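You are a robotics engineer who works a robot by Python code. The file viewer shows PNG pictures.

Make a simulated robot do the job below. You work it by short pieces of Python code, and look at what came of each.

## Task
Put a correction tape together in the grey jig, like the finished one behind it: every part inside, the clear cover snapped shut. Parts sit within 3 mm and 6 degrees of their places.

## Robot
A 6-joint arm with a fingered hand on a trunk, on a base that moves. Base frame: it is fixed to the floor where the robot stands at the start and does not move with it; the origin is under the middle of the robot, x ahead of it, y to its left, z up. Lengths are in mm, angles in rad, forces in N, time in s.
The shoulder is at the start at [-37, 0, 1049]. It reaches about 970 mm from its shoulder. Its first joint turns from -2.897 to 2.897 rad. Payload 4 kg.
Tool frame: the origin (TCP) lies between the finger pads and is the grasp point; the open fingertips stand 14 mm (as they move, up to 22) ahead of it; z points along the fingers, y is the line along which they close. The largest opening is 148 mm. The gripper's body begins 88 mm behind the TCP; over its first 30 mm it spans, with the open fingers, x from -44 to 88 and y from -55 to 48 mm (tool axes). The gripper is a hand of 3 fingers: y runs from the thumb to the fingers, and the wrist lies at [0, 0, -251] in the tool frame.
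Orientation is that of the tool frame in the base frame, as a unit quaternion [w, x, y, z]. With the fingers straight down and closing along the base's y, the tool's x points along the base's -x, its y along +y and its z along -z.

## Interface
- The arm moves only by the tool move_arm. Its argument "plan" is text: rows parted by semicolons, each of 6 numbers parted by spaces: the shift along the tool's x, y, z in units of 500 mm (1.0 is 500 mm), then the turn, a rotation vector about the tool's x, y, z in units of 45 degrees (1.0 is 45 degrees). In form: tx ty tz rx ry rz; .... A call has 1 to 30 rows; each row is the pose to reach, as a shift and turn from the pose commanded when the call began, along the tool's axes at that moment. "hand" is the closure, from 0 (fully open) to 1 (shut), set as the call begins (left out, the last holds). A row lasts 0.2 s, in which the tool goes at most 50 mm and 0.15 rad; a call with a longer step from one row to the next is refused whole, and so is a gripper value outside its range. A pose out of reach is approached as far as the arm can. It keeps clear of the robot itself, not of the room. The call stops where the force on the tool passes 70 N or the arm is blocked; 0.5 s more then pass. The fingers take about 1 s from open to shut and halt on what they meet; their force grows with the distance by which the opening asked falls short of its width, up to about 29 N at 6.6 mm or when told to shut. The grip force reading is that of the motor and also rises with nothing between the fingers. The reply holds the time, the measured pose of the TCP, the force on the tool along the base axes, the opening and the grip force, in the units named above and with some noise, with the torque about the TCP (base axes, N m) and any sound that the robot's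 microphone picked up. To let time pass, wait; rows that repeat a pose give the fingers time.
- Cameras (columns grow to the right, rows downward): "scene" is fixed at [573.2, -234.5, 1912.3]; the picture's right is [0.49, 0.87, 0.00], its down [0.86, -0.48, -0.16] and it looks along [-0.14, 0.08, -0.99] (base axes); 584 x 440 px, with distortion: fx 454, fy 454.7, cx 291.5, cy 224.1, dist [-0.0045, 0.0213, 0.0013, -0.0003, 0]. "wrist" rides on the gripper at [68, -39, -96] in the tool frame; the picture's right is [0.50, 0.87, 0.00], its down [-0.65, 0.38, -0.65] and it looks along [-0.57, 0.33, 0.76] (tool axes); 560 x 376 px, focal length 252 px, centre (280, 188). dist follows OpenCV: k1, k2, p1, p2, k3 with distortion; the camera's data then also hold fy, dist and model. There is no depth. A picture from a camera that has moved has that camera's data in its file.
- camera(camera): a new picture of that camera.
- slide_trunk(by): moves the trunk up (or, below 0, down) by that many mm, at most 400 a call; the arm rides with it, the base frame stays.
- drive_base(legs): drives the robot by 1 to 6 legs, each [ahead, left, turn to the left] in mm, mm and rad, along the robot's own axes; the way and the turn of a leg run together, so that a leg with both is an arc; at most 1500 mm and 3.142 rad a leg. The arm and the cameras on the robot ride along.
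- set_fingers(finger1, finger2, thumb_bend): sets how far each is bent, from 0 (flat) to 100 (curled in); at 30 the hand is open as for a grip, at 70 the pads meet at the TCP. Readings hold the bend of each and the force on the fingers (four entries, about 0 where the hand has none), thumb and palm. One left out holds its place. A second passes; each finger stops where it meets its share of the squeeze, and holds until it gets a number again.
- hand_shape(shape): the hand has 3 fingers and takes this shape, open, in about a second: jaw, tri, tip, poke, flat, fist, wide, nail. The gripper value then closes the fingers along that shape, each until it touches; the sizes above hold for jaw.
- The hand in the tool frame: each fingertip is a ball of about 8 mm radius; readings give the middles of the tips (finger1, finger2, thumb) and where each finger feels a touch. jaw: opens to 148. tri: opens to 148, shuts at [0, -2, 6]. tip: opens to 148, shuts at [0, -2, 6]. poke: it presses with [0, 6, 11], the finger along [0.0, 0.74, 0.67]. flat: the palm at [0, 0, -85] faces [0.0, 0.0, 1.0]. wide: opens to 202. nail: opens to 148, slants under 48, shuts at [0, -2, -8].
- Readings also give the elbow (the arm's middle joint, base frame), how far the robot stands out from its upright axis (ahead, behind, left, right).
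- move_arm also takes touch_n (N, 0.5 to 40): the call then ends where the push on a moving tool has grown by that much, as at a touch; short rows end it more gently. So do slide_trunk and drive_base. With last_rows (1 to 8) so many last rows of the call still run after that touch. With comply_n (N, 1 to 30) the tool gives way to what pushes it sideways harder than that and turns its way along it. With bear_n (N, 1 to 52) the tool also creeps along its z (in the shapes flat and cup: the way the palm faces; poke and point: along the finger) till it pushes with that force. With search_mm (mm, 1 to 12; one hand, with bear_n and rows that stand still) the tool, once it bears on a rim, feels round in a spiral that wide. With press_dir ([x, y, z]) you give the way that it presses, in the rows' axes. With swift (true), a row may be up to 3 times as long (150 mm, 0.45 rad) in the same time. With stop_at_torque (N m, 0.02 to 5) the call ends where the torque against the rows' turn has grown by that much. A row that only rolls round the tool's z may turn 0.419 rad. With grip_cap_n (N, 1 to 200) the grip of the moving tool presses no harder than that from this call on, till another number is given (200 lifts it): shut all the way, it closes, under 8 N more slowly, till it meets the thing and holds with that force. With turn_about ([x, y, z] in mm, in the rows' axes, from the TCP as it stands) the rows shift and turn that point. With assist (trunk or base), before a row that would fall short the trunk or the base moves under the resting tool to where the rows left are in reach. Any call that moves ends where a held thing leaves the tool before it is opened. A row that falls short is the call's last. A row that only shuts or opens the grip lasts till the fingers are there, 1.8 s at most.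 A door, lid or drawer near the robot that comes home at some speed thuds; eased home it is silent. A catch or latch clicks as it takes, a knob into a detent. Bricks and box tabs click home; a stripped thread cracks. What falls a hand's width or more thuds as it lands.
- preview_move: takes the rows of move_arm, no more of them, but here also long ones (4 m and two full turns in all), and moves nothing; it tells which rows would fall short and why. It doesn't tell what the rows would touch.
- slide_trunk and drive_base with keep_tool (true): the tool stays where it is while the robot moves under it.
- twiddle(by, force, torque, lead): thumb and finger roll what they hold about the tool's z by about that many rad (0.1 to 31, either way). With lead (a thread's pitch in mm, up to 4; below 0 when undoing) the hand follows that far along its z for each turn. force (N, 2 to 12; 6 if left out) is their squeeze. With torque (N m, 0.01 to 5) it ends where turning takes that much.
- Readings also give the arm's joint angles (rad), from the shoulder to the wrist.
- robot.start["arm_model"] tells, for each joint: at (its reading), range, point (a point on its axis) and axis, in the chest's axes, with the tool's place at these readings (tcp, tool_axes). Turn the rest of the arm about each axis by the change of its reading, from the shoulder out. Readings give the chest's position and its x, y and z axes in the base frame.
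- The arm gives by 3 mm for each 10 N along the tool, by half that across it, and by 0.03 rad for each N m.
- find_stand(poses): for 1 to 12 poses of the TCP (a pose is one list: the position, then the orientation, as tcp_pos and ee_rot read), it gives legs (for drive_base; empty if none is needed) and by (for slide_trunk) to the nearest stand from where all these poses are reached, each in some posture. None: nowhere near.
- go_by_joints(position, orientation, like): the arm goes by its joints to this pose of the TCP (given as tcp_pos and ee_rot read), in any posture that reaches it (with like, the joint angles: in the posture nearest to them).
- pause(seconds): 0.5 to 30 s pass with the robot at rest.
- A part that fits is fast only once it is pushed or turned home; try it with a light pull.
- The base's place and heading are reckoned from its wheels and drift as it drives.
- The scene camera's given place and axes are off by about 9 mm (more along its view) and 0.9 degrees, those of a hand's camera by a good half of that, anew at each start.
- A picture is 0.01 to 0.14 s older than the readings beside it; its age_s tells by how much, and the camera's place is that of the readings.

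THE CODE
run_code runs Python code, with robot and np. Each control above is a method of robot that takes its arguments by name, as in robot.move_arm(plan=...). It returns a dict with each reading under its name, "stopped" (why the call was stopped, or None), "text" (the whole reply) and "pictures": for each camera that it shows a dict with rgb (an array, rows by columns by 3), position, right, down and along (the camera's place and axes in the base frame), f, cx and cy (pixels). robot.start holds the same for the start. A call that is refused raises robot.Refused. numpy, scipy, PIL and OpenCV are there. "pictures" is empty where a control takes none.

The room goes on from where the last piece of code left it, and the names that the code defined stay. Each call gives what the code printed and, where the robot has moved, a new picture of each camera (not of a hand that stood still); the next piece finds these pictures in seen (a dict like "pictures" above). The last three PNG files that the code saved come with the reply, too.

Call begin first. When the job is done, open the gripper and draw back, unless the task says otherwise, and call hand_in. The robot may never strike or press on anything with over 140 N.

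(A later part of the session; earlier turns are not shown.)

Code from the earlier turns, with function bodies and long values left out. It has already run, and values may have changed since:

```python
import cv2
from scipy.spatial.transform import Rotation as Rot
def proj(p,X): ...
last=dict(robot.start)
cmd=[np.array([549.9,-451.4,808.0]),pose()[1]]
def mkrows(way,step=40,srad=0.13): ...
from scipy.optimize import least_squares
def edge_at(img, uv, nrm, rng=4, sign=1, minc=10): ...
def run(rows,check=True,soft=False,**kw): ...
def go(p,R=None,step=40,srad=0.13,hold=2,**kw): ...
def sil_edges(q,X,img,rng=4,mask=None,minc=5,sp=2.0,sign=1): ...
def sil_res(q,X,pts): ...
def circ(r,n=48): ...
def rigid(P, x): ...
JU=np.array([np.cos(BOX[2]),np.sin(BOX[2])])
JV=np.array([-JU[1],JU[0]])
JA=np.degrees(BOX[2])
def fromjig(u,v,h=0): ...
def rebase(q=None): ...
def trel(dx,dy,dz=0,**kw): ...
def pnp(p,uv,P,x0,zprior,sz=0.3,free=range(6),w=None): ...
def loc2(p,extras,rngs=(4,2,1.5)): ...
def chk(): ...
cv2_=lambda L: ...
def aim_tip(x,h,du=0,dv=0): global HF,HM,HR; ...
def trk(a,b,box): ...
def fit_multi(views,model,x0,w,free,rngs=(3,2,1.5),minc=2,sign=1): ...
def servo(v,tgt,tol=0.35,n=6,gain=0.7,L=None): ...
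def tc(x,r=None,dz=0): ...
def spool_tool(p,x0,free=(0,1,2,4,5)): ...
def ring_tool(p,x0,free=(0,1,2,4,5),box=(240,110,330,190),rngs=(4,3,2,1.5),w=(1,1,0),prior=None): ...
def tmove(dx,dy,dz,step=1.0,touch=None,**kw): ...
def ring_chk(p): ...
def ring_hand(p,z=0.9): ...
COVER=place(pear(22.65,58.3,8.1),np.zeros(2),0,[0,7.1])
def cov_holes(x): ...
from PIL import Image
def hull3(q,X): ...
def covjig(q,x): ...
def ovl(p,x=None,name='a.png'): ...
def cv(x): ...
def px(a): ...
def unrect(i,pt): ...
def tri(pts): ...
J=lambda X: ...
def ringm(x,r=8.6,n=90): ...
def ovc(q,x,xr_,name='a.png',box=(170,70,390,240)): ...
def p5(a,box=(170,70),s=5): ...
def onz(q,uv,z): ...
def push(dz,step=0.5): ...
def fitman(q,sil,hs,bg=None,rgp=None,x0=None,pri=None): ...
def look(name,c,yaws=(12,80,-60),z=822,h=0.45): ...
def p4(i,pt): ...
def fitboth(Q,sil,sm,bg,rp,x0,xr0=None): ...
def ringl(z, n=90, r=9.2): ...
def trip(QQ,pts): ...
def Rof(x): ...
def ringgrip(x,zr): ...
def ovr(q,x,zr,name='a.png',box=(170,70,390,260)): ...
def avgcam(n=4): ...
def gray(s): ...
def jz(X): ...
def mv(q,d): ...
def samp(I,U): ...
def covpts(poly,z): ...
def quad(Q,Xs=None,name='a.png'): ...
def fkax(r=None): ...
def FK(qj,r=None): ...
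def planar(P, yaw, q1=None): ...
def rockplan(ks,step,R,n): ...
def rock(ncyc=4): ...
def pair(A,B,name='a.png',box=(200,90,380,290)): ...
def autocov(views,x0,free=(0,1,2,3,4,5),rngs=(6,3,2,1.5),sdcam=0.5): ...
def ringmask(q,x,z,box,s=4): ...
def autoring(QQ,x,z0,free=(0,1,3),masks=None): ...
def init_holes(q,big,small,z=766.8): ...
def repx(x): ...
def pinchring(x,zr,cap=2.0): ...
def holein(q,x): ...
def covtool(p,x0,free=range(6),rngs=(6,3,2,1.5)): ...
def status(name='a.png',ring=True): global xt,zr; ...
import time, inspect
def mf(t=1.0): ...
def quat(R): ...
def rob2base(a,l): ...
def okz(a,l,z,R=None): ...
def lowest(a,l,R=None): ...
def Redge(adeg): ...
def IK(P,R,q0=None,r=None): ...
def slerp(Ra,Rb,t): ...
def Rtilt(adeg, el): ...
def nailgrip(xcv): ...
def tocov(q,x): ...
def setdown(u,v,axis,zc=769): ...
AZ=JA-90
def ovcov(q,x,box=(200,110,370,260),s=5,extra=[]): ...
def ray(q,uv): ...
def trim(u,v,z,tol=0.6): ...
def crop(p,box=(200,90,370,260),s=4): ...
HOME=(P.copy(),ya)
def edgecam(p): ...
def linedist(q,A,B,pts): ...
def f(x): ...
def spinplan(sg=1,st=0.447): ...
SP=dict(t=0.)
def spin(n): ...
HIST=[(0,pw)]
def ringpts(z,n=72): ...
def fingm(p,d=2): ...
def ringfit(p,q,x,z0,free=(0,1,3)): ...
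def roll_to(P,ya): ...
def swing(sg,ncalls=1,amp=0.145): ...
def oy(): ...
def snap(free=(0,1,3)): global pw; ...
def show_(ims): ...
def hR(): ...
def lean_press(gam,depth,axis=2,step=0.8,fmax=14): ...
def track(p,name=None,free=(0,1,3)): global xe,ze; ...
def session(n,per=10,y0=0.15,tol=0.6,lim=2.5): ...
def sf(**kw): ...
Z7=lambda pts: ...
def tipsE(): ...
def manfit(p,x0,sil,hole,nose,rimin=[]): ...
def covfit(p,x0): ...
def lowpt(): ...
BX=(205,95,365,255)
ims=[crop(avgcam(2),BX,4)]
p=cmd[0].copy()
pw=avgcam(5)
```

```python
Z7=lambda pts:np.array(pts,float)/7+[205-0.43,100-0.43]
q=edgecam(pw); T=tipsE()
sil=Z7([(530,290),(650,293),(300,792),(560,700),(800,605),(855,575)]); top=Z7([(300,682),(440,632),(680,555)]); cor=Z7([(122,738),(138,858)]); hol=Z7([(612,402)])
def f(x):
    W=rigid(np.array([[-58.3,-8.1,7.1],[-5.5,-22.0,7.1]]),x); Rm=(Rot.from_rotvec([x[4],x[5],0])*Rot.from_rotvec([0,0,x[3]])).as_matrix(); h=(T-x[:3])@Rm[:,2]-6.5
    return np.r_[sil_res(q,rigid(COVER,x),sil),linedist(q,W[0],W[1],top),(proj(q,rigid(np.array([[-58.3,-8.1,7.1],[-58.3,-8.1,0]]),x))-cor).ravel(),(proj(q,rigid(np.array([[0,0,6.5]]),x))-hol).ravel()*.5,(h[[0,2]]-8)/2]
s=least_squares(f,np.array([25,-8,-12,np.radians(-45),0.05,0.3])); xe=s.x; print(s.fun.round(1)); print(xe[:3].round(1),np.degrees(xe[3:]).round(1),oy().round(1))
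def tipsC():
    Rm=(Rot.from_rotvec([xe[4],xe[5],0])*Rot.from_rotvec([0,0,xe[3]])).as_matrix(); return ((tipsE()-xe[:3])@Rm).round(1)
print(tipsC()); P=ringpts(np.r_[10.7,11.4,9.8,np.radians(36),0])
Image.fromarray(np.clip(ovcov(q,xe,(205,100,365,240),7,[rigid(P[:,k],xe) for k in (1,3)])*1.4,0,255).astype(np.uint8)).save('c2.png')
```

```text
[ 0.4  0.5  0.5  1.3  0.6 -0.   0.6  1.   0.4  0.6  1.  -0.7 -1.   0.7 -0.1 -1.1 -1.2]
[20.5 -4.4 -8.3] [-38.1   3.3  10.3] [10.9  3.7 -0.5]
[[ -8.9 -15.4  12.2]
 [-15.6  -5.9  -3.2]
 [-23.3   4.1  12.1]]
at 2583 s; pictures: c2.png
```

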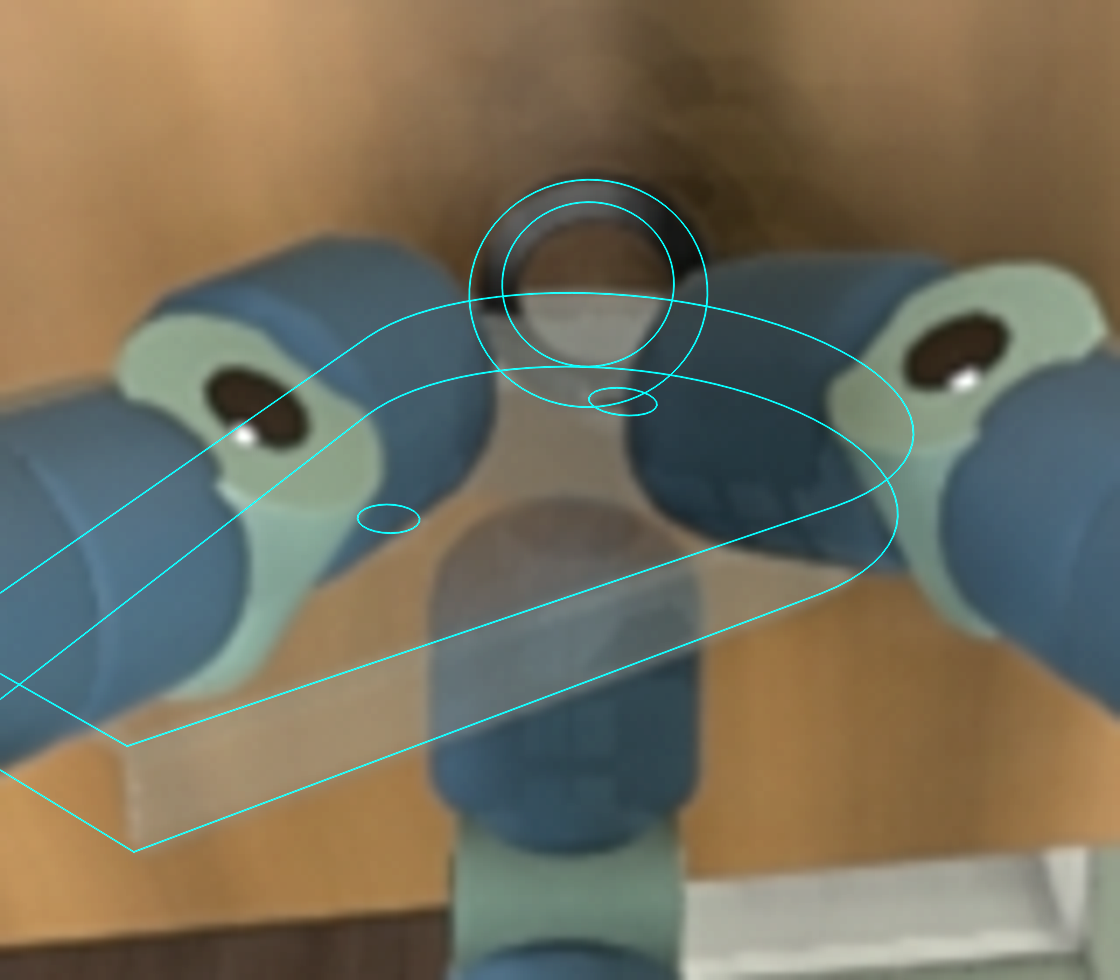

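```python
ze=np.r_[10.7,11.4,9.8,np.radians(36),0]
ya=JA+90-210; print(ya)
P=fromjig(-62,-76); P[2]=835; go(HOME[0]+[0,0,19],step=5); go(P,ya,step=15); print(hR().round(2),JU,JV)
P[2]=806; go(P,step=4)
ims=[crop(avgcam(2),BX,4)]
for v in (-83,-86,-88.5,-91):
    P=fromjig(-62,v); P[2]=806; rows=mkrows([(P,cmd[1])],0.8); r=run(rows+rows[-1:]*3,soft=True); print(v,J(np.array(r['tcp_pos'])[None]),r['mean force'],r['finger forces'],r['stopped'])
    if v<-85: ims.append(crop(avgcam(2),BX,4))
    if r['stopped']: break
show_([np.clip(i*1.3,0,255).astype(np.uint8) for i in ims])
```

```text
-46.857114299963484
[[-0.   -0.96  0.29]
 [-0.    0.29  0.96]
 [-1.   -0.   -0.  ]] [0.29 0.96] [-0.96  0.29]
-83 [[-63.2 -81.3 806.6]] [0.05, -0.03, -0.21] [1.6, 2.6, 0.0, 0.0, 0.8, 0.0] None
-86 [[-63.3 -85.4 805.2]] [-0.94, 0.6, 1.06] [1.9, 2.9, 0.0, 0.1, 0.9, 0.0] None
-88.5 [[-63.2 -86.7 805.6]] [-1.07, 0.82, 2.05] [1.8, 3.1, 0.1, 0.0, 1.0, 0.0] None
-91 [[-63.8 -89.4 805.8]] [-0.83, 0.48, 0.95] [1.9, 3.3, 0.0, 0.1, 1.2, 0.0] None
at 2597 s; pictures: scene, wrist, s5.png
```

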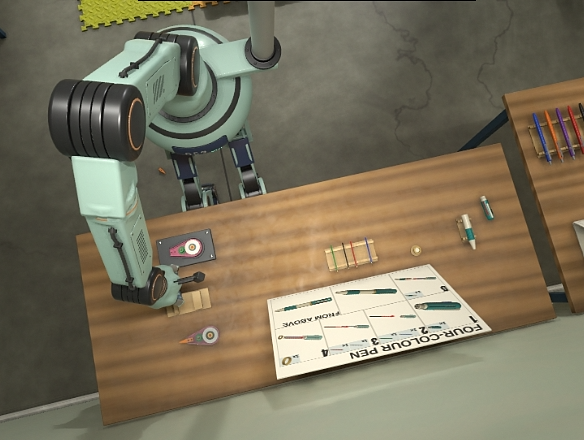

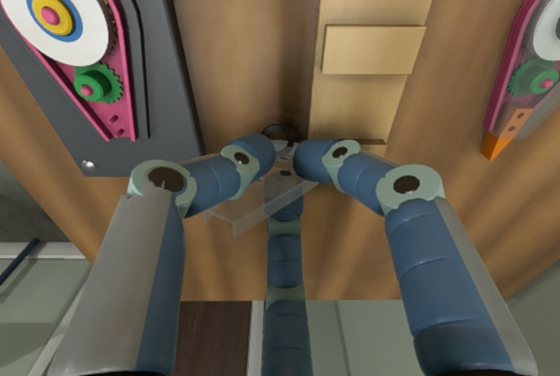

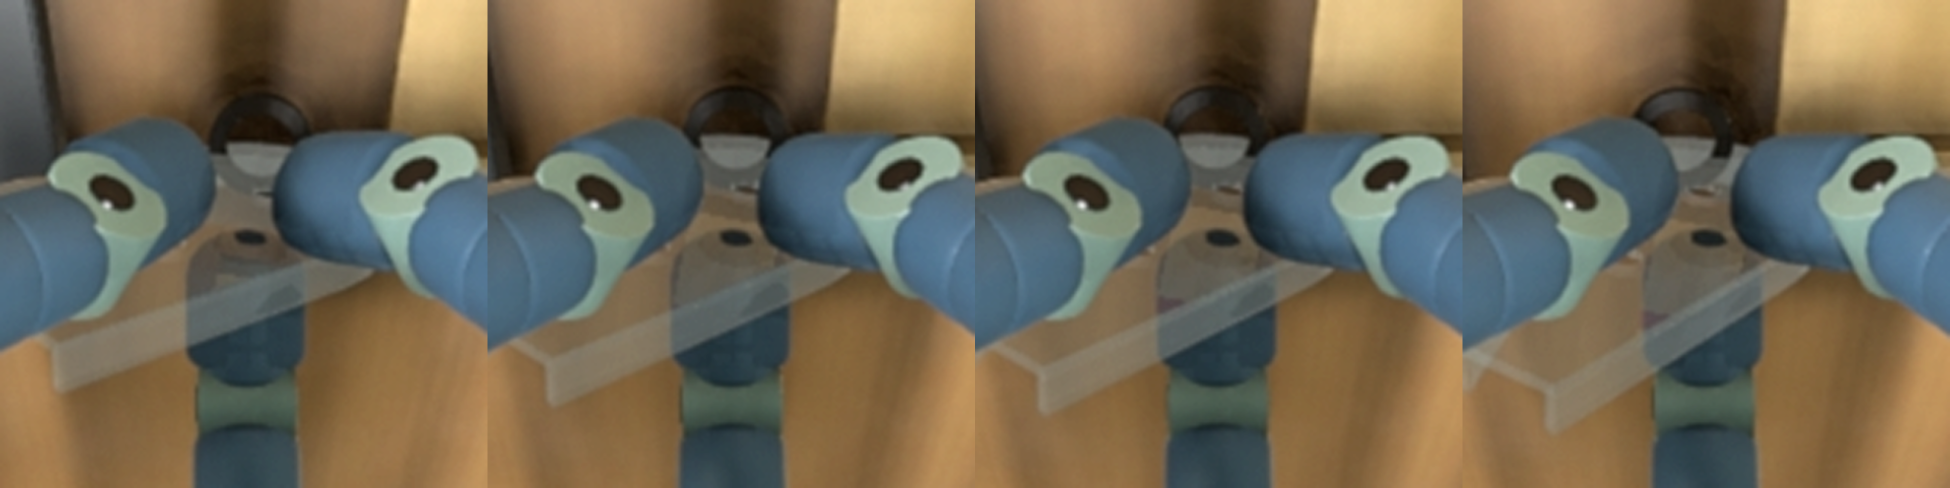

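```python
for v in (-93,-95):
    P=fromjig(-62,v); P[2]=806; rows=mkrows([(P,cmd[1])],0.8); r=run(rows+rows[-1:]*3,soft=True); print(v,J(np.array(r['tcp_pos'])[None]),r['mean force'],r['finger forces'],r['stopped'])
P=fromjig(-62,-82); P[2]=808; go(P,step=2,soft=True); P[2]=835; go(P,step=5,soft=True)
go(HOME[0]+[0,0,19],HOME[1],step=15); go(HOME[0],step=5); print(last['finger forces'],last['fingertips'])
pw=avgcam(5); Image.fromarray(np.clip(crop(pw,(205,110,365,260),6)*1.5,0,255).astype(np.uint8)).save('c1.png')
```

```text
-93 [[-61.9 -91.5 805.2]] [-1.81, 0.32, 2.05] [1.7, 3.6, 0.1, 0.0, 1.3, 0.0] None
-95 [[-62.3 -94.2 806.5]] [-1.47, -0.05, 1.39] [1.8, 3.7, 0.0, 0.1, 1.2, 0.0] None
[1.8, 2.9, 0.0, 0.0, 1.3, 0.1] [[10.0, 7.8, 6.1], [-6.5, 2.8, 3.2], [0.2, -14.4, 7.2]]
at 2608 s; pictures: scene, wrist, c1.png
```

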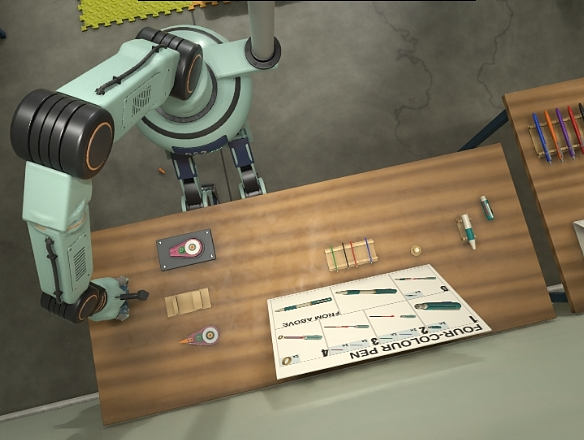

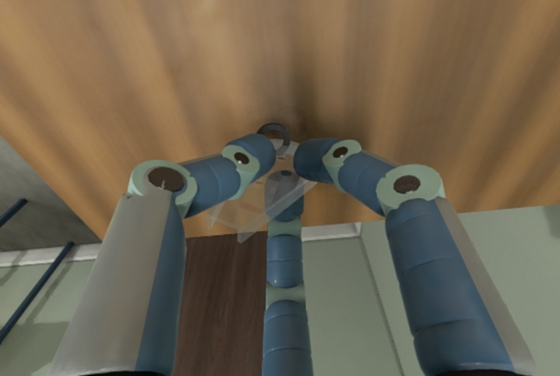

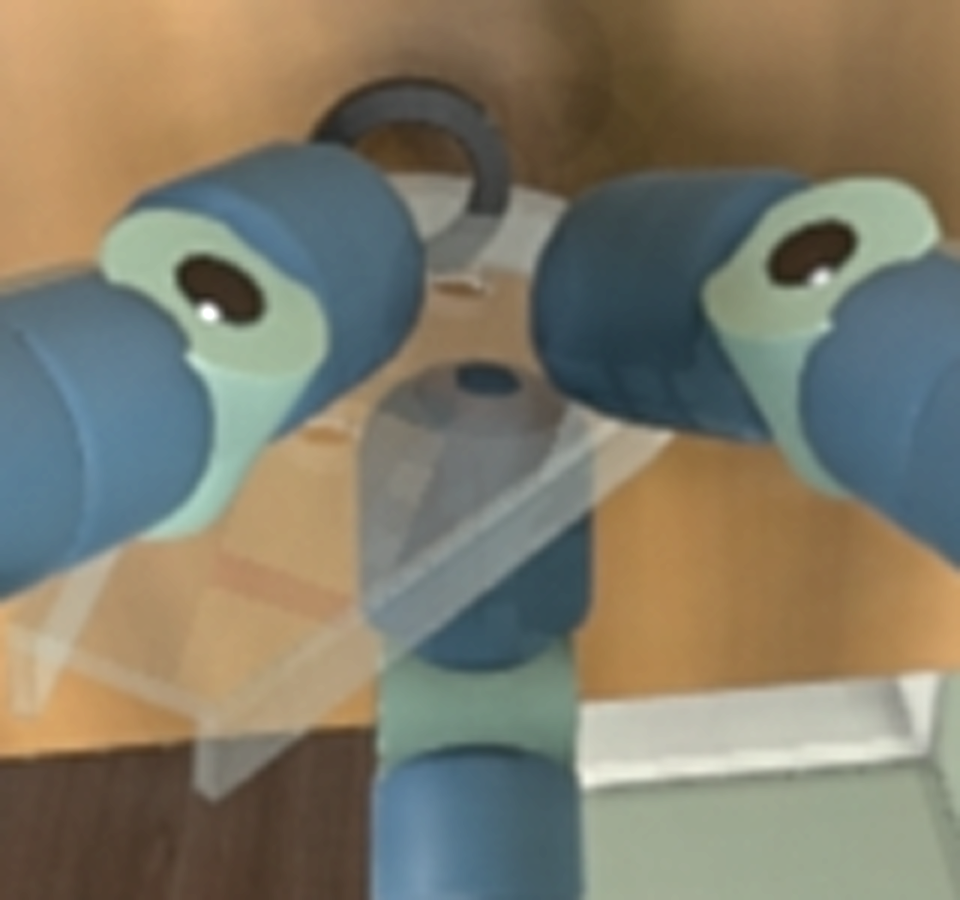

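```python
Z6=lambda pts:np.array(pts,float)/6+[205-0.42,110-0.42]
def ptfit(p,x0,sil,named):
    q=edgecam(p); T=np.array(p['tips'])@Redge(0).T; M=dict(big=[0,0,6.3],small=[-28,0,6.3],nlt=[-58.3,8.1,7.1],nlb=[-58.3,8.1,0],nrt=[-58.3,-8.1,7.1],nrb=[-58.3,-8.1,0])
    X=np.array([M[k] for k in named],float); U=Z6([named[k] for k in named]); sil=Z6(sil)
    def f(x):
        Rm=(Rot.from_rotvec([x[4],x[5],0])*Rot.from_rotvec([0,0,x[3]])).as_matrix(); h=(T-x[:3])@Rm[:,2]-6.5
        return np.r_[sil_res(q,rigid(COVER,x),sil),(proj(q,rigid(X,x))-U).ravel(),(h[[0,2]]-7)/3]
    s=least_squares(f,x0); print(s.fun.round(1)); return s.x
xe=ptfit(pw,xe,[(400,175),(450,176),(555,197),(300,737),(600,492),(670,435)],dict(big=(460,288),small=(325,436),nlt=(8,622),nrt=(218,712),nrb=(212,800)))
print(xe[:3].round(1),np.degrees(xe[3:]).round(1),oy().round(1)); print(tipsC())
q=edgecam(pw); ze,c=ringfit(pw,q,xe,ze,free=(0,1)); print(ze,c); P=ringpts(ze)
Image.fromarray(np.clip(ovcov(q,xe,(205,110,365,260),6,[rigid(P[:,k],xe) for k in (1,3)])*1.4,0,255).astype(np.uint8)).save('c2.png')
```

```text
[-0.4 -0.2 -0.1  1.  -0.3 -0.1  0.1  0.5  0.   0.7 -1.3  0.3  0.6  0.7  1.  -1.1  0.3  0.3]
[21.6  2.6 -9.3] [-23.6   6.9   4.2] [ 9.4  7.4 -2.3]
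[[-10.1 -18.2  14.5]
 [-16.3  -8.8   1.1]
 [-18.9   4.4  14.3]]
[10.37 10.68  9.8   0.63  0.  ] 176.64174658207241
at 2608 s; pictures: c2.png
```

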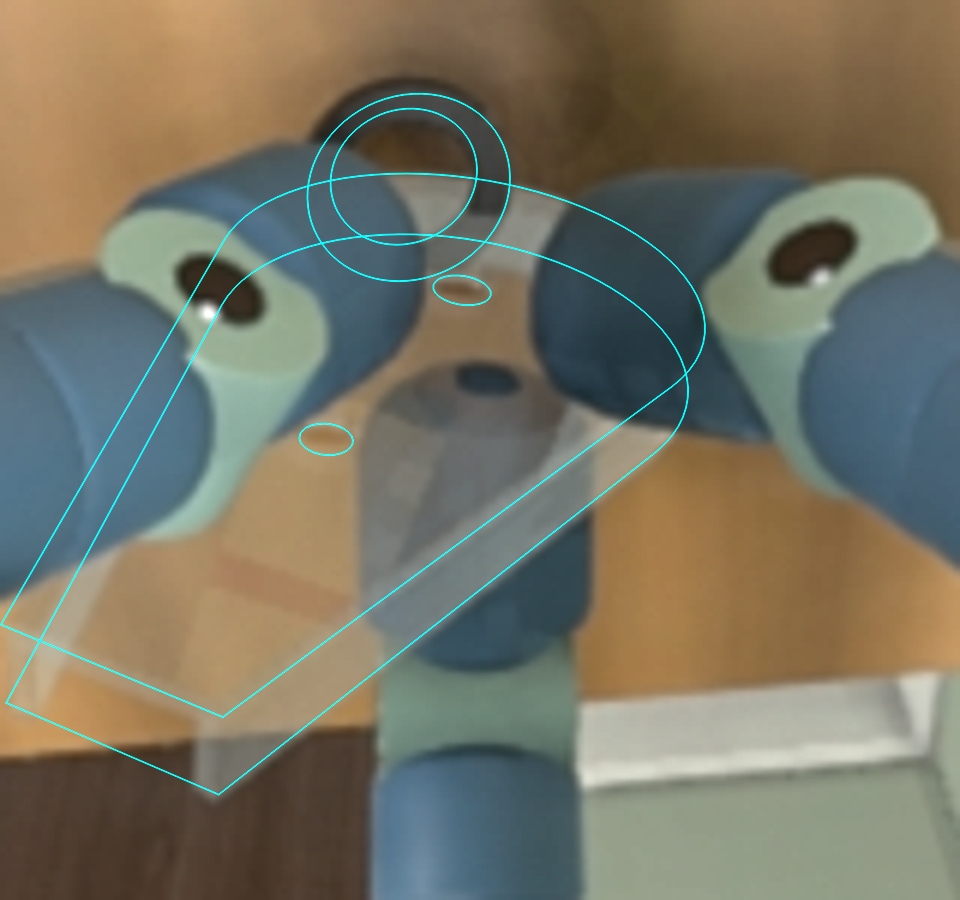

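```python
def Rcov(x): return (Rot.from_rotvec([x[4],x[5],0])*Rot.from_rotvec([0,0,x[3]])).as_matrix()
def covfit(p,x0,rngs=(4,3,2,1.5)):
    q=edgecam(p); x=np.array(x0,float); im=p['rgbf']; S=100*(im[...,0]-im[...,2])/(im.sum(2)+10); T=np.array(p['tips'])@Redge(0).T
    M=fingm(p,2)|cv2.dilate((im[...,0]<48).astype(np.uint8),np.ones((5,5),np.uint8)); sc=np.array([1,1,1,.03,.03,.03])
    HH=[np.c_[circ(r,24)+[a,0],np.full(24,6.3)] for a,r in ((0,2.2),(-28,1.7))]
    for rng in rngs:
        E=sil_edges(q,rigid(COVER,x),S,rng,M,1.0,1.0,1)
        Eh=[sil_edges(q,rigid(H,x),-S,min(rng,2.5),M,0.7,1.0,1) for H in HH]
        N=rigid(np.c_[np.full(13,-58.3),np.linspace(-5,5,13),np.full(13,5.5)],x); U=proj(q,N); d=U[-1]-U[0]; n=np.array([-d[1],d[0]])/np.linalg.norm(d); n*=np.sign(n[1])
        o=edge_at(S,U,np.tile(n,(13,1)),rng,1,1.0); En=(U+o[:,None]*n)[~np.isnan(o)]; xs=x.copy()
        def f(y):
            x=xs+y*sc; N=rigid(np.array([[-58.3,8.1,5.5],[-58.3,-8.1,5.5]]),x); h=(T-x[:3])@Rcov(x)[:,2]-6.5
            return np.concatenate([sil_res(q,rigid(COVER,x),E)/.4]+[sil_res(q,rigid(H,x),e)/0.6 for H,e in zip(HH,Eh)]+[linedist(q,N[0],N[1],En)/.5,[((h[0]+h[2])/2-7.5)/1.0]*2,[(h[0]-h[2])/2]*2,y*0.15])
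        s=least_squares(f,np.zeros(6),loss='cauchy',bounds=(-6,6)); x=xs+s.x*sc
    return x,q,(len(E),[len(e) for e in Eh],len(En),round(float(np.median(np.abs(s.fun))*.4),2))
BX=(200,105,360,265)
def track(p,name=None,free=(0,1)):
    global xe,ze
    xe,q,inf=covfit(p,xe); ze,c=ringfit(p,q,xe,ze,free); O=oy(); a=Rcov(xe)[0]
    print('t %d origin %s beta %.1f e %.1f roll %.1f %s pinch %s| ring %s az %.0f cost %.0f'%(SP['t'],O.round(1),np.degrees(np.arctan2(a[1],a[0])),np.degrees(np.arcsin(a[2])),np.degrees(xe[4]),inf,tipsC()[1,:2],ze[:2].round(1),np.degrees(ze[3]),c))
    P=ringpts(ze); return ovcov(q,xe,BX,4,[rigid(P[:,k],xe) for k in (1,3)])
def snap(free=(0,1)):
    global pw
    pw=avgcam(3); HIST.append((SP['t'],pw)); return np.clip(track(pw,free=free)*1.4,0,255).astype(np.uint8)
def swing(sg,ncalls=1,amp=0.145):
    P=HOME[0]+[15,13,14]; _,_,AX,PT=FK(last['joint angles']); rad=np.degrees(np.arctan2(P[1]-PT[1][1],P[0]-PT[1][0]))
    ya=rad+150 if sg>0 else rad-30
    go(P,step=20,soft=True); roll_to(P,ya)
    qj=np.array(last['joint angles'],float); p0,R0,AX,PT=FK(qj); ax=AX[0]; c=PT[0]
    rows=[]
    for k in ([1/3,1,1/3,-1/3,-1,-1/3]*5)[:29]+[0]:
        Q=Rot.from_rotvec(ax*amp*k).as_matrix(); p=c+Q@(cmd[0]-c); R=Q@cmd[1]
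        rows.append(np.r_[cmd[1].T@(p-cmd[0])/500,Rot.from_matrix(cmd[1].T@R).as_rotvec()/(np.pi/4)])
    assert cmd[0][2]+500*min(-r[2] for r in rows)+lowpt()[2]>774
    for i in range(ncalls):
        r=run(rows,swift=True,soft=True)
        if r['stopped']: print('swing stopped',r['stopped'],r['finger forces']); go(P,ya); break
    roll_to(P,HOME[1]); go(HOME[0],HOME[1],step=20,soft=True)
    xe[1]+=sg*0.6*(i+1)
ims=[snap()]
for n in (3,4):
    swing(-1,n); ims.append(snap()); print(last['finger forces'])
show_(ims)
```

```text
t 642 origin [ 8.1  6.8 -1.2] beta 23.6 e 4.6 roll 7.0 (72, [14, 13], 13, 0.15) pinch [-15.3  -7.9]| ring [ 9.1 10.8] az 36 cost 166
t 642 origin [6.7 5.2 0.3] beta 21.7 e 5.3 roll 7.6 (65, [17, 15], 13, 0.17) pinch [-13.7  -5.3]| ring [9.6 9.8] az 36 cost 125
[1.8, 2.9, 0.0, 0.0, 1.1, 0.0]
t 642 origin [ 8.2  2.8 -0.5] beta 22.6 e 4.8 roll 7.2 (72, [16, 0], 13, 0.12) pinch [-15.7  -4.6]| ring [10.  10.3] az 36 cost 157
[1.8, 2.9, 0.0, 0.0, 1.2, 0.0]
at 2662 s; pictures: scene, wrist, s6.png
```

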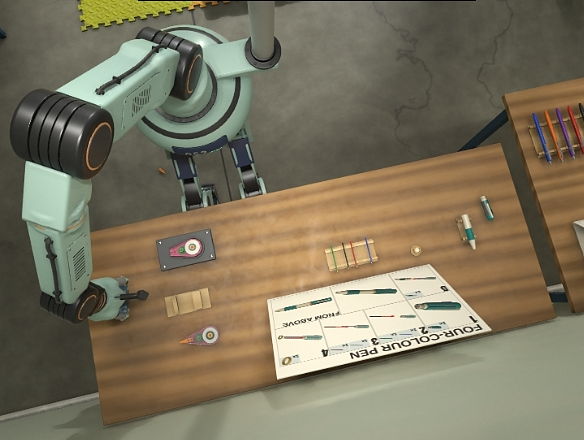

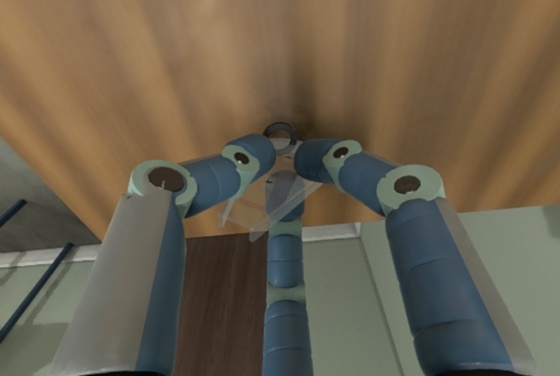

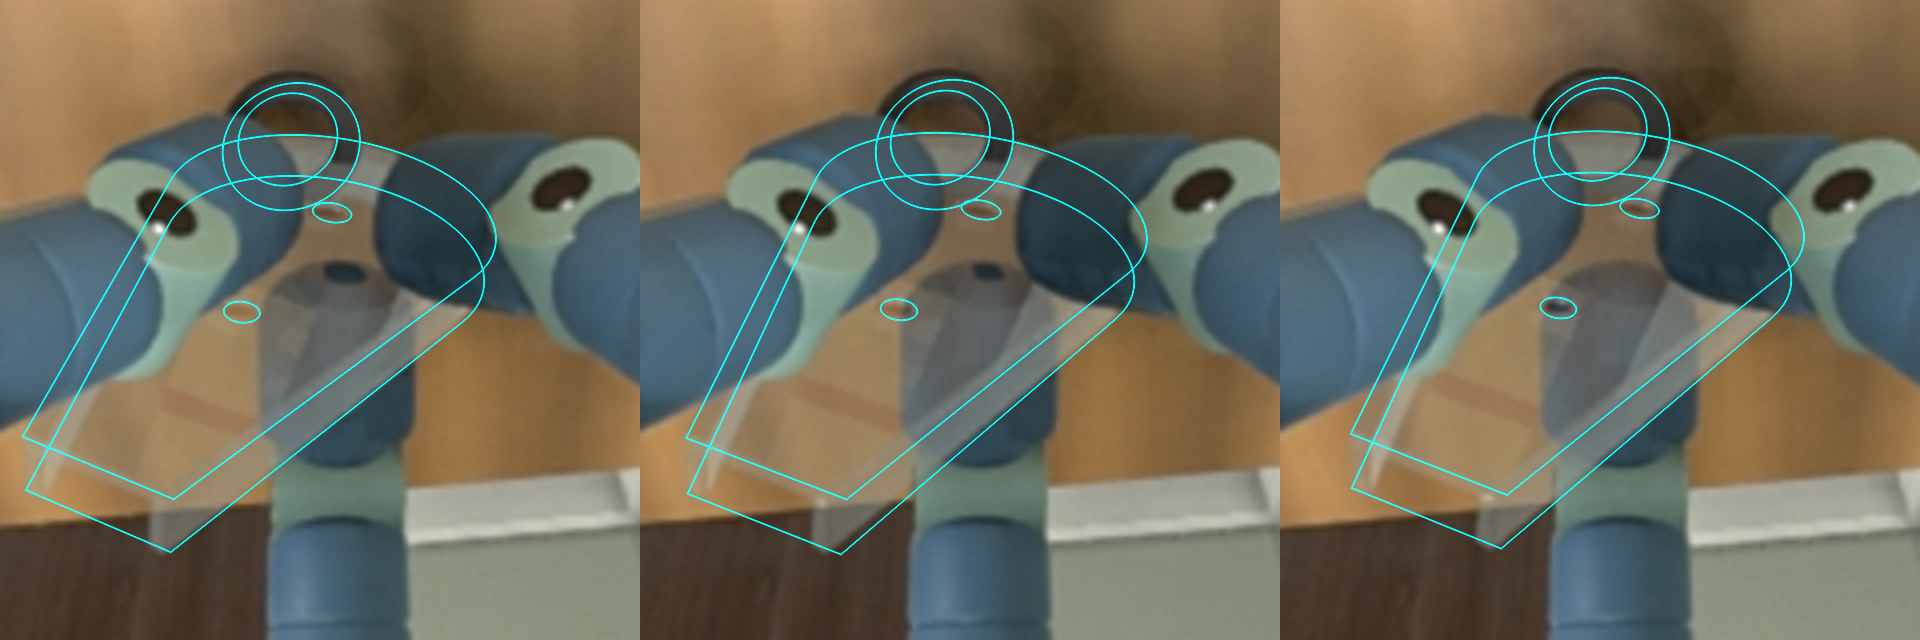

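```python
def blockpivot(push):
    H=hR(); c=xe[:3]; zt=761.7-lowpt()[2]; u=-70-(rigid(np.array([[10,-14,3.5]]),xe)[0][2]); v0=-89.1-c[1]
    P=fromjig(u,v0+9); P[2]=835; go(HOME[0]*[1,1,0]+[0,0,835],step=5,soft=True); go(P,JA-120,step=15,soft=True); P[2]=zt; go(P,step=4,soft=True)
    for v in np.r_[v0+2,np.linspace(v0,v0-push,4)[1:]]:
        P=fromjig(u,v); P[2]=zt; rows=mkrows([(P,cmd[1])],0.8); r=run(rows+rows[-1:]*3,soft=True); print(round(v,1),J(np.array(r['tcp_pos'])[None]),r['mean force'],r['finger forces'],r['stopped'])
        if r['stopped']: break
    P=fromjig(u,v0+4); P[2]=zt+2; go(P,step=2,soft=True); P[2]=835; go(P,step=5,soft=True)
    go(HOME[0]*[1,1,0]+[0,0,835],HOME[1],step=15,soft=True); go(HOME[0],step=5,soft=True)
blockpivot(6.5)
xe[1]+=5; xe[3]+=np.radians(10); xe[0]+=0.5
im=snap(); im=snap(); show_([im,np.clip(crop(pw,BX,4)*1.4,0,255).astype(np.uint8)])
```

```text
-85.5 [[-63.6 -83.8 805.4]] [0.3, 0.39, 0.29] [1.8, 3.0, 0.0, 0.1, 1.1, 0.0] None
-89.6 [[-63.3 -87.5 804.9]] [-1.03, 0.47, 0.84] [1.6, 3.2, 0.1, 0.1, 1.1, 0.0] None
-91.8 [[-64.2 -90.3 806.4]] [-1.58, 0.32, 1.87] [1.7, 3.5, 0.1, 0.1, 1.3, 0.1] None
-94.0 [[-63.8 -91.5 804.3]] [-1.37, 0.31, 1.76] [1.9, 3.5, 0.0, 0.1, 1.4, 0.0] None
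t 642 origin [ 7.1  4.5 -1. ] beta 15.4 e 4.0 roll 5.9 (62, [17, 0], 13, 0.09) pinch [-16.6  -4.8]| ring [10.  10.8] az 36 cost 53
t 642 origin [ 6.3  4.6 -0.4] beta 14.9 e 4.0 roll 6.8 (83, [17, 0], 13, 0.11) pinch [-15.8  -4.8]| ring [ 9.5 10.4] az 36 cost 62
at 2682 s; pictures: scene, wrist, s0.png
```

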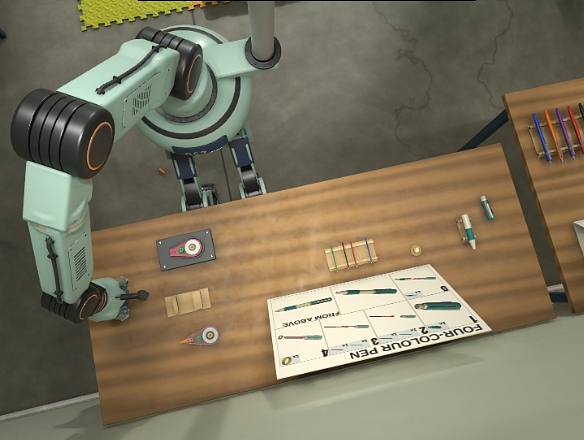

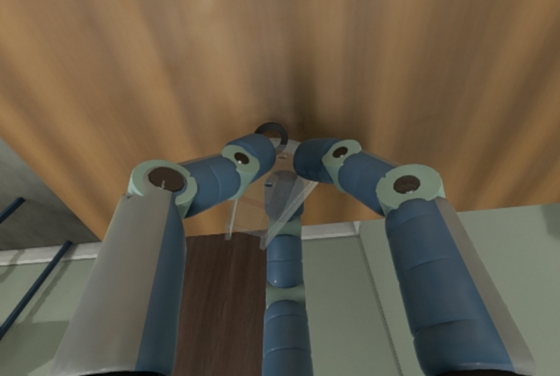

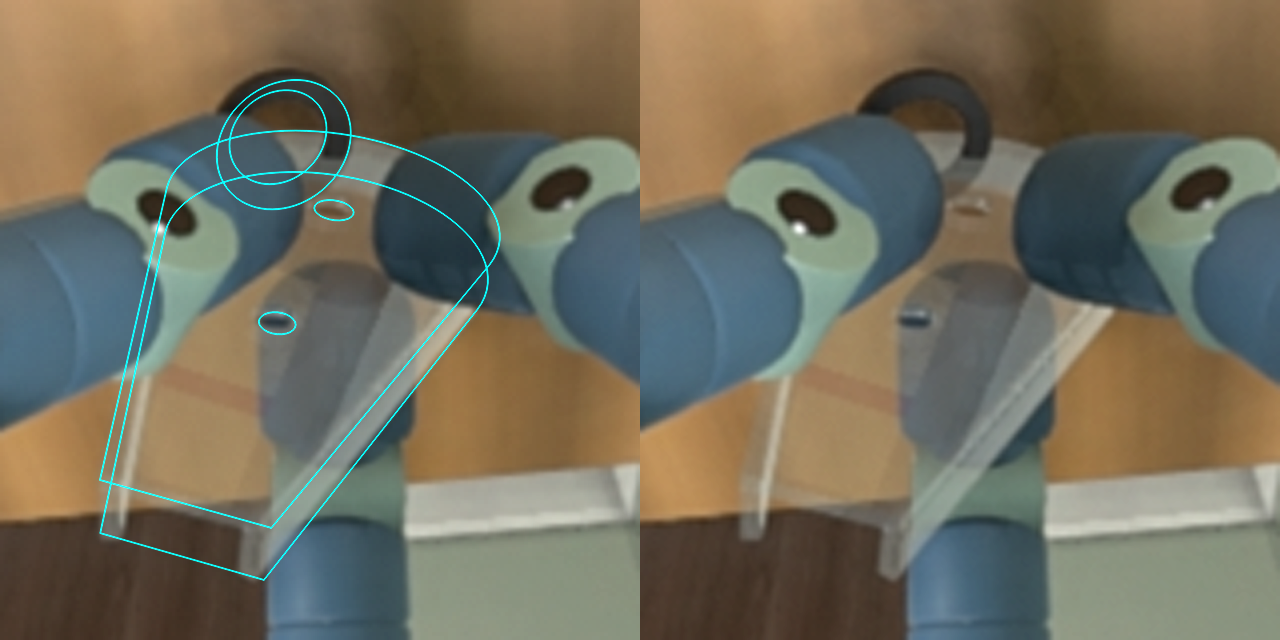

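```python
def session(n,per=10,y0=0.1,tol=0.8,lim=3.0):
    ims=[]; b0=xe[3]
    for k in range(n):
        d=y0-oy()[1]
        if abs(d)>tol: swing(np.sign(d),max(1,min(4,int(round(abs(d)/0.6)))))
        o0=oy().copy(); ok=spin(per)
        if not ok: roll_to(HOME[0],HOME[1])
        ims.append(snap())
        if not ok or np.abs(oy()-o0)[:2].max()>lim or abs(xe[3]-b0)>0.1 or last['finger forces'][1]<1.5: print('moved in hand'); break
    print(last['finger forces'],last['fingertips'],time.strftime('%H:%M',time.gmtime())); show_(ims[:1]+ims[-1:]+[np.clip(crop(pw,BX,4)*1.4,0,255).astype(np.uint8)])
swing(-1,4); snap(); swing(-1,3); snap()
session(5)
```

```text
t 642 origin [ 7.9  2.  -1.4] beta 14.9 e 3.6 roll 7.1 (73, [18, 0], 13, 0.1) pinch [-16.8  -4.1]| ring [ 9.9 11. ] az 36 cost 49
t 642 origin [ 8.4  0.3 -1.8] beta 14.5 e 4.5 roll 8.4 (90, [14, 0], 11, 0.06) pinch [-17.5  -2.6]| ring [10.3 11. ] az 36 cost 95
t 702 origin [ 8.2  1.3 -4. ] beta 13.6 e 8.1 roll 7.7 (80, [15, 0], 2, 0.12) pinch [-17.7  -3.1]| ring [ 8.9 10.9] az 36 cost 87
t 762 origin [ 8.5  0.4 -3.7] beta 14.0 e 9.0 roll 8.1 (73, [15, 0], 10, 0.08) pinch [-18.6  -1.3]| ring [ 8.2 10.6] az 36 cost 94
t 822 origin [ 9.6  0.9 -4.2] beta 14.5 e 8.6 roll 8.3 (70, [14, 0], 11, 0.07) pinch [-19.6  -2. ]| ring [ 7.3 10.9] az 36 cost 112
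t 882 origin [ 9.4  1.7 -3.5] beta 14.3 e 9.0 roll 8.3 (64, [15, 0], 12, 0.1) pinch [-19.1  -2.8]| ring [ 6.5 10.8] az 36 cost 127
t 942 origin [10.4  0.5 -4.1] beta 14.4 e 9.1 roll 7.8 (62, [15, 0], 11, 0.07) pinch [-20.5  -1.9]| ring [ 6.8 10.6] az 36 cost 158
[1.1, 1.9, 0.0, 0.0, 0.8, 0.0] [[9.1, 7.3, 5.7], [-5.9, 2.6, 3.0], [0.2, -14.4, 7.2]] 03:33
at 3103 s; pictures: scene, wrist, s1.png
```

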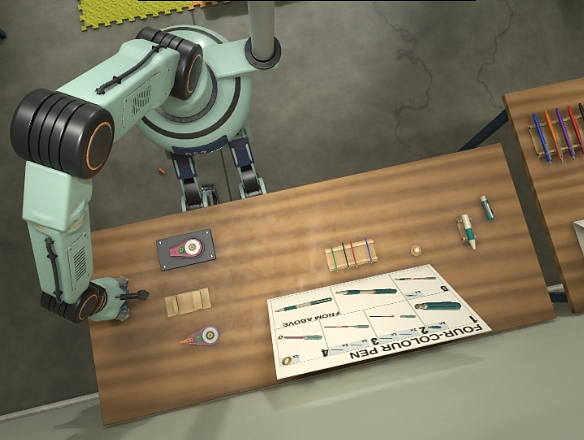

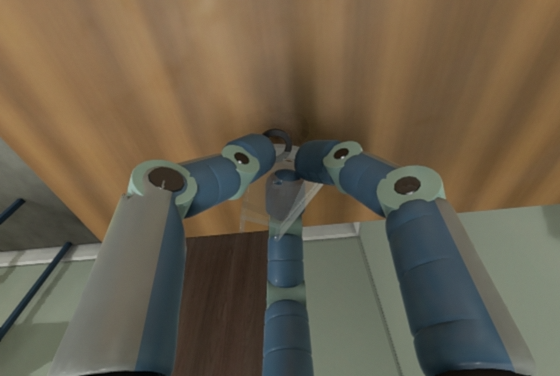

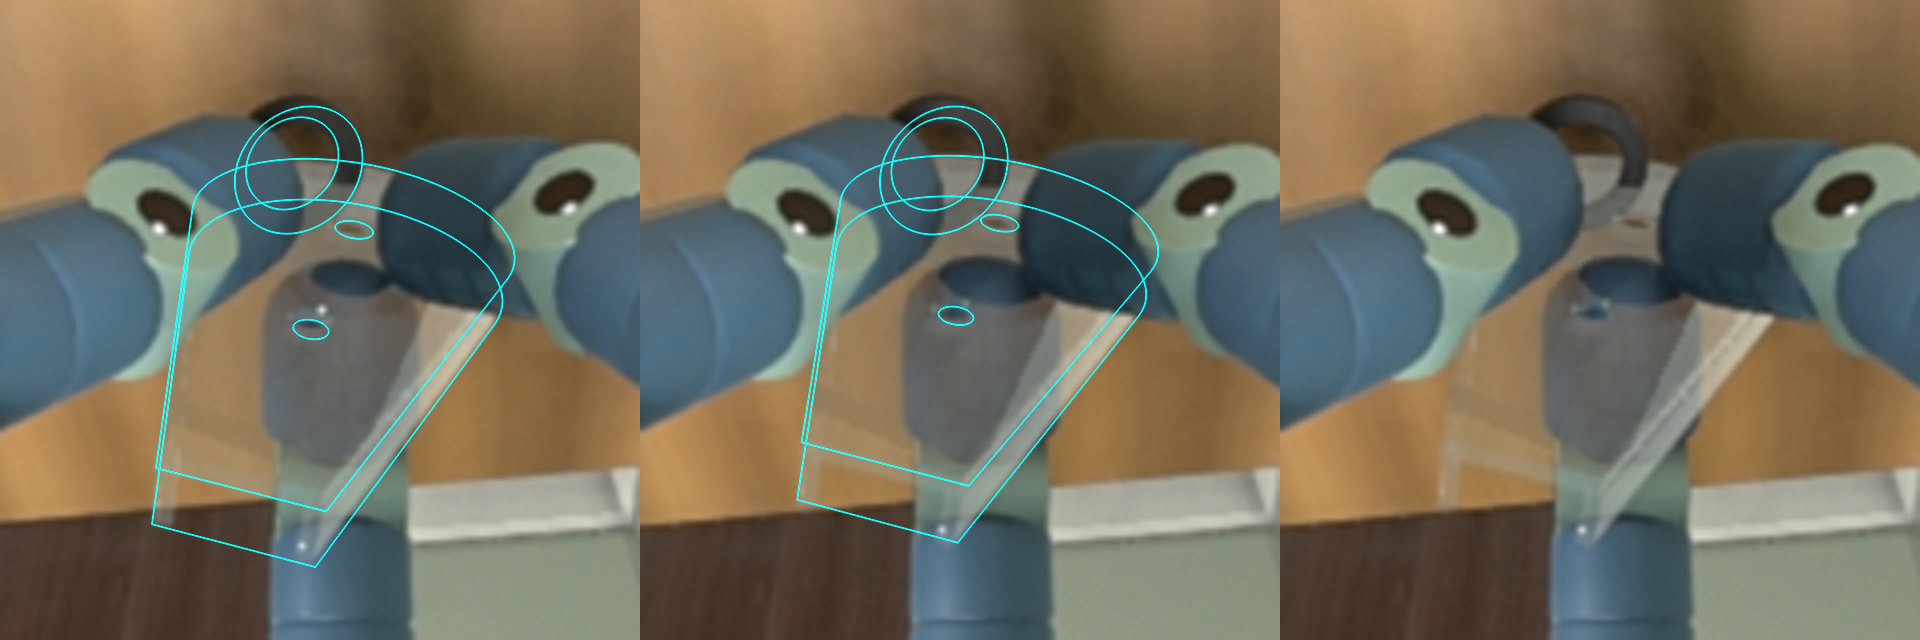

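```python
session(7,y0=-1.0); print(tipsC())
```

```text
t 1002 origin [11.4 -1.1 -4.5] beta 14.4 e 9.0 roll 7.5 (84, [10, 0], 9, 0.07) pinch [-21.9  -0.5]| ring [7.2 9.7] az 36 cost 206
t 1062 origin [12.1 -1.1 -4.7] beta 14.5 e 9.0 roll 7.6 (77, [9, 0], 9, 0.09) pinch [-22.6  -0.7]| ring [7.3 9.9] az 36 cost 282
t 1122 origin [12.1 -0.7 -4.4] beta 14.1 e 9.3 roll 7.5 (72, [10, 0], 9, 0.13) pinch [-22.4  -1. ]| ring [7.9 9.5] az 36 cost 308
t 1182 origin [13.2 -0.8 -4.8] beta 14.4 e 8.9 roll 7.5 (66, [12, 0], 9, 0.07) pinch [-23.6  -1.3]| ring [ 8.2 10.2] az 36 cost 391
t 1242 origin [13.6 -0.5 -4.8] beta 14.3 e 9.3 roll 7.3 (63, [14, 0], 10, 0.09) pinch [-23.9  -1.6]| ring [ 9.1 10.1] az 36 cost 344
t 1302 origin [13.8 -0.1 -4.6] beta 14.1 e 9.1 roll 7.4 (62, [15, 0], 10, 0.12) pinch [-24.  -2.]| ring [9.3 9.9] az 36 cost 338
t 1362 origin [15.4 -0.8 -5.4] beta 14.7 e 9.0 roll 7.3 (54, [13, 0], 11, 0.07) pinch [-25.8  -1.8]| ring [ 9.8 10.6] az 36 cost 405
[1.2, 1.9, 0.0, 0.0, 0.8, 0.0] [[9.1, 7.3, 5.7], [-5.9, 2.6, 3.0], [0.2, -14.4, 7.2]] 03:39
[[-22.5 -11.4  14.7]
 [-25.8  -1.8   2.4]
 [-27.   11.7  15.1]]
at 3594 s; pictures: scene, wrist, s2.png
```

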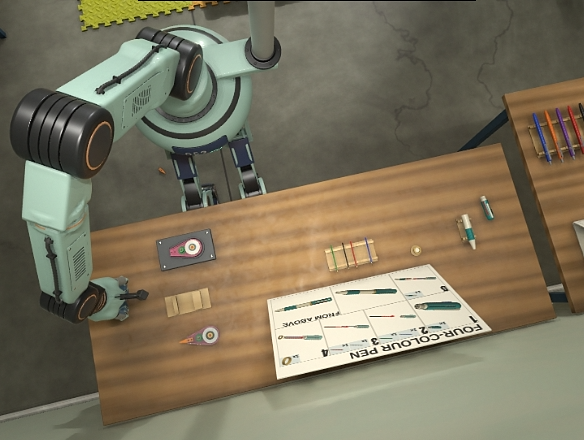

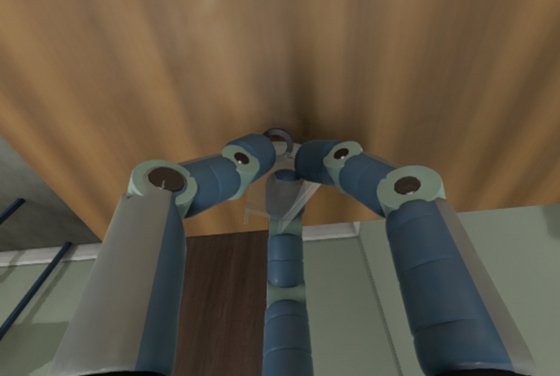

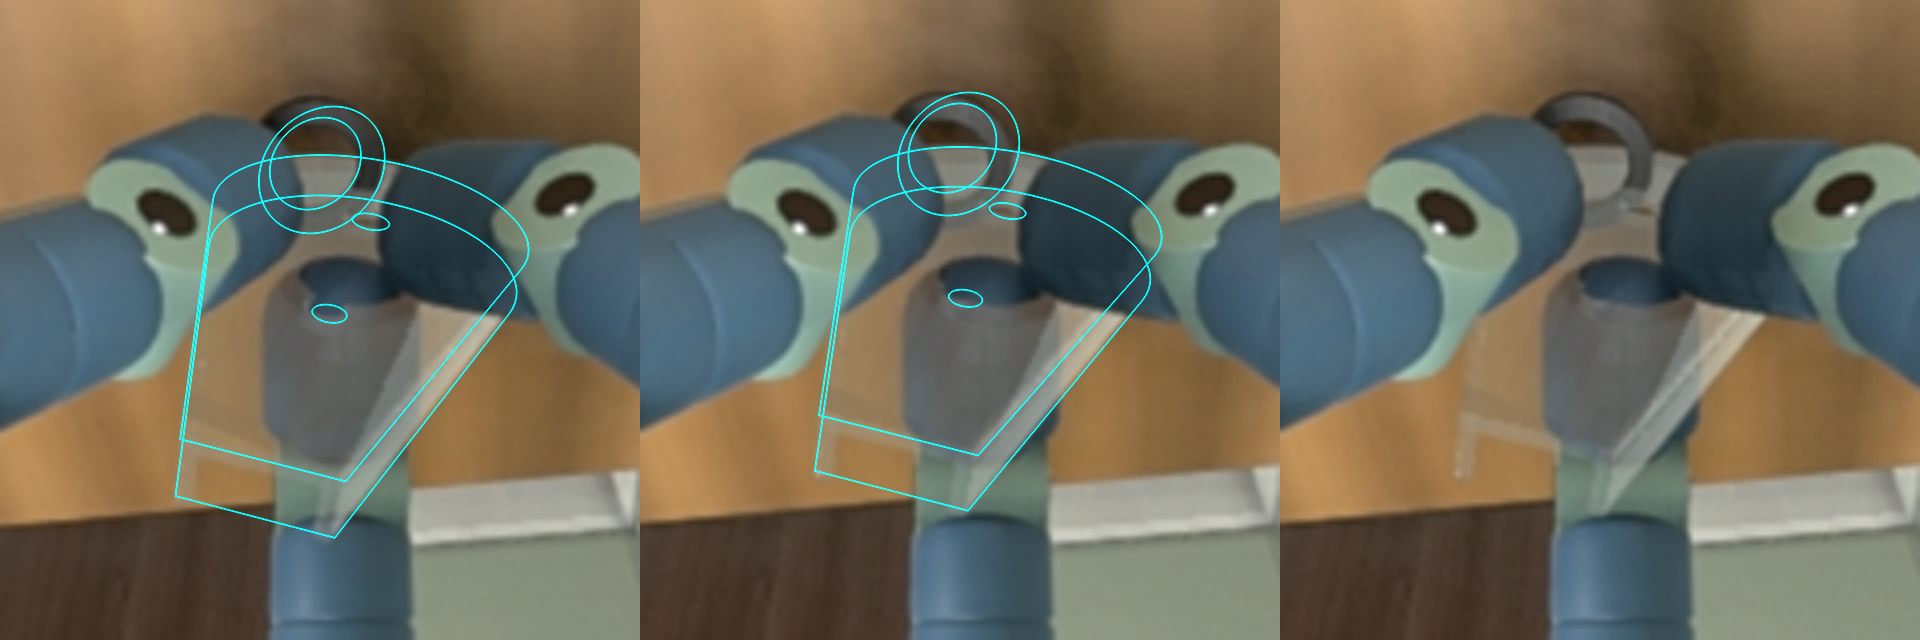

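```python
pw=avgcam(6)
Image.fromarray(np.clip(crop(pw,(250,120,320,185),14)*1.9,0,255).astype(np.uint8)).save('c1.png')
```

```text
at 3594 s; pictures: scene, wrist, c1.png
```

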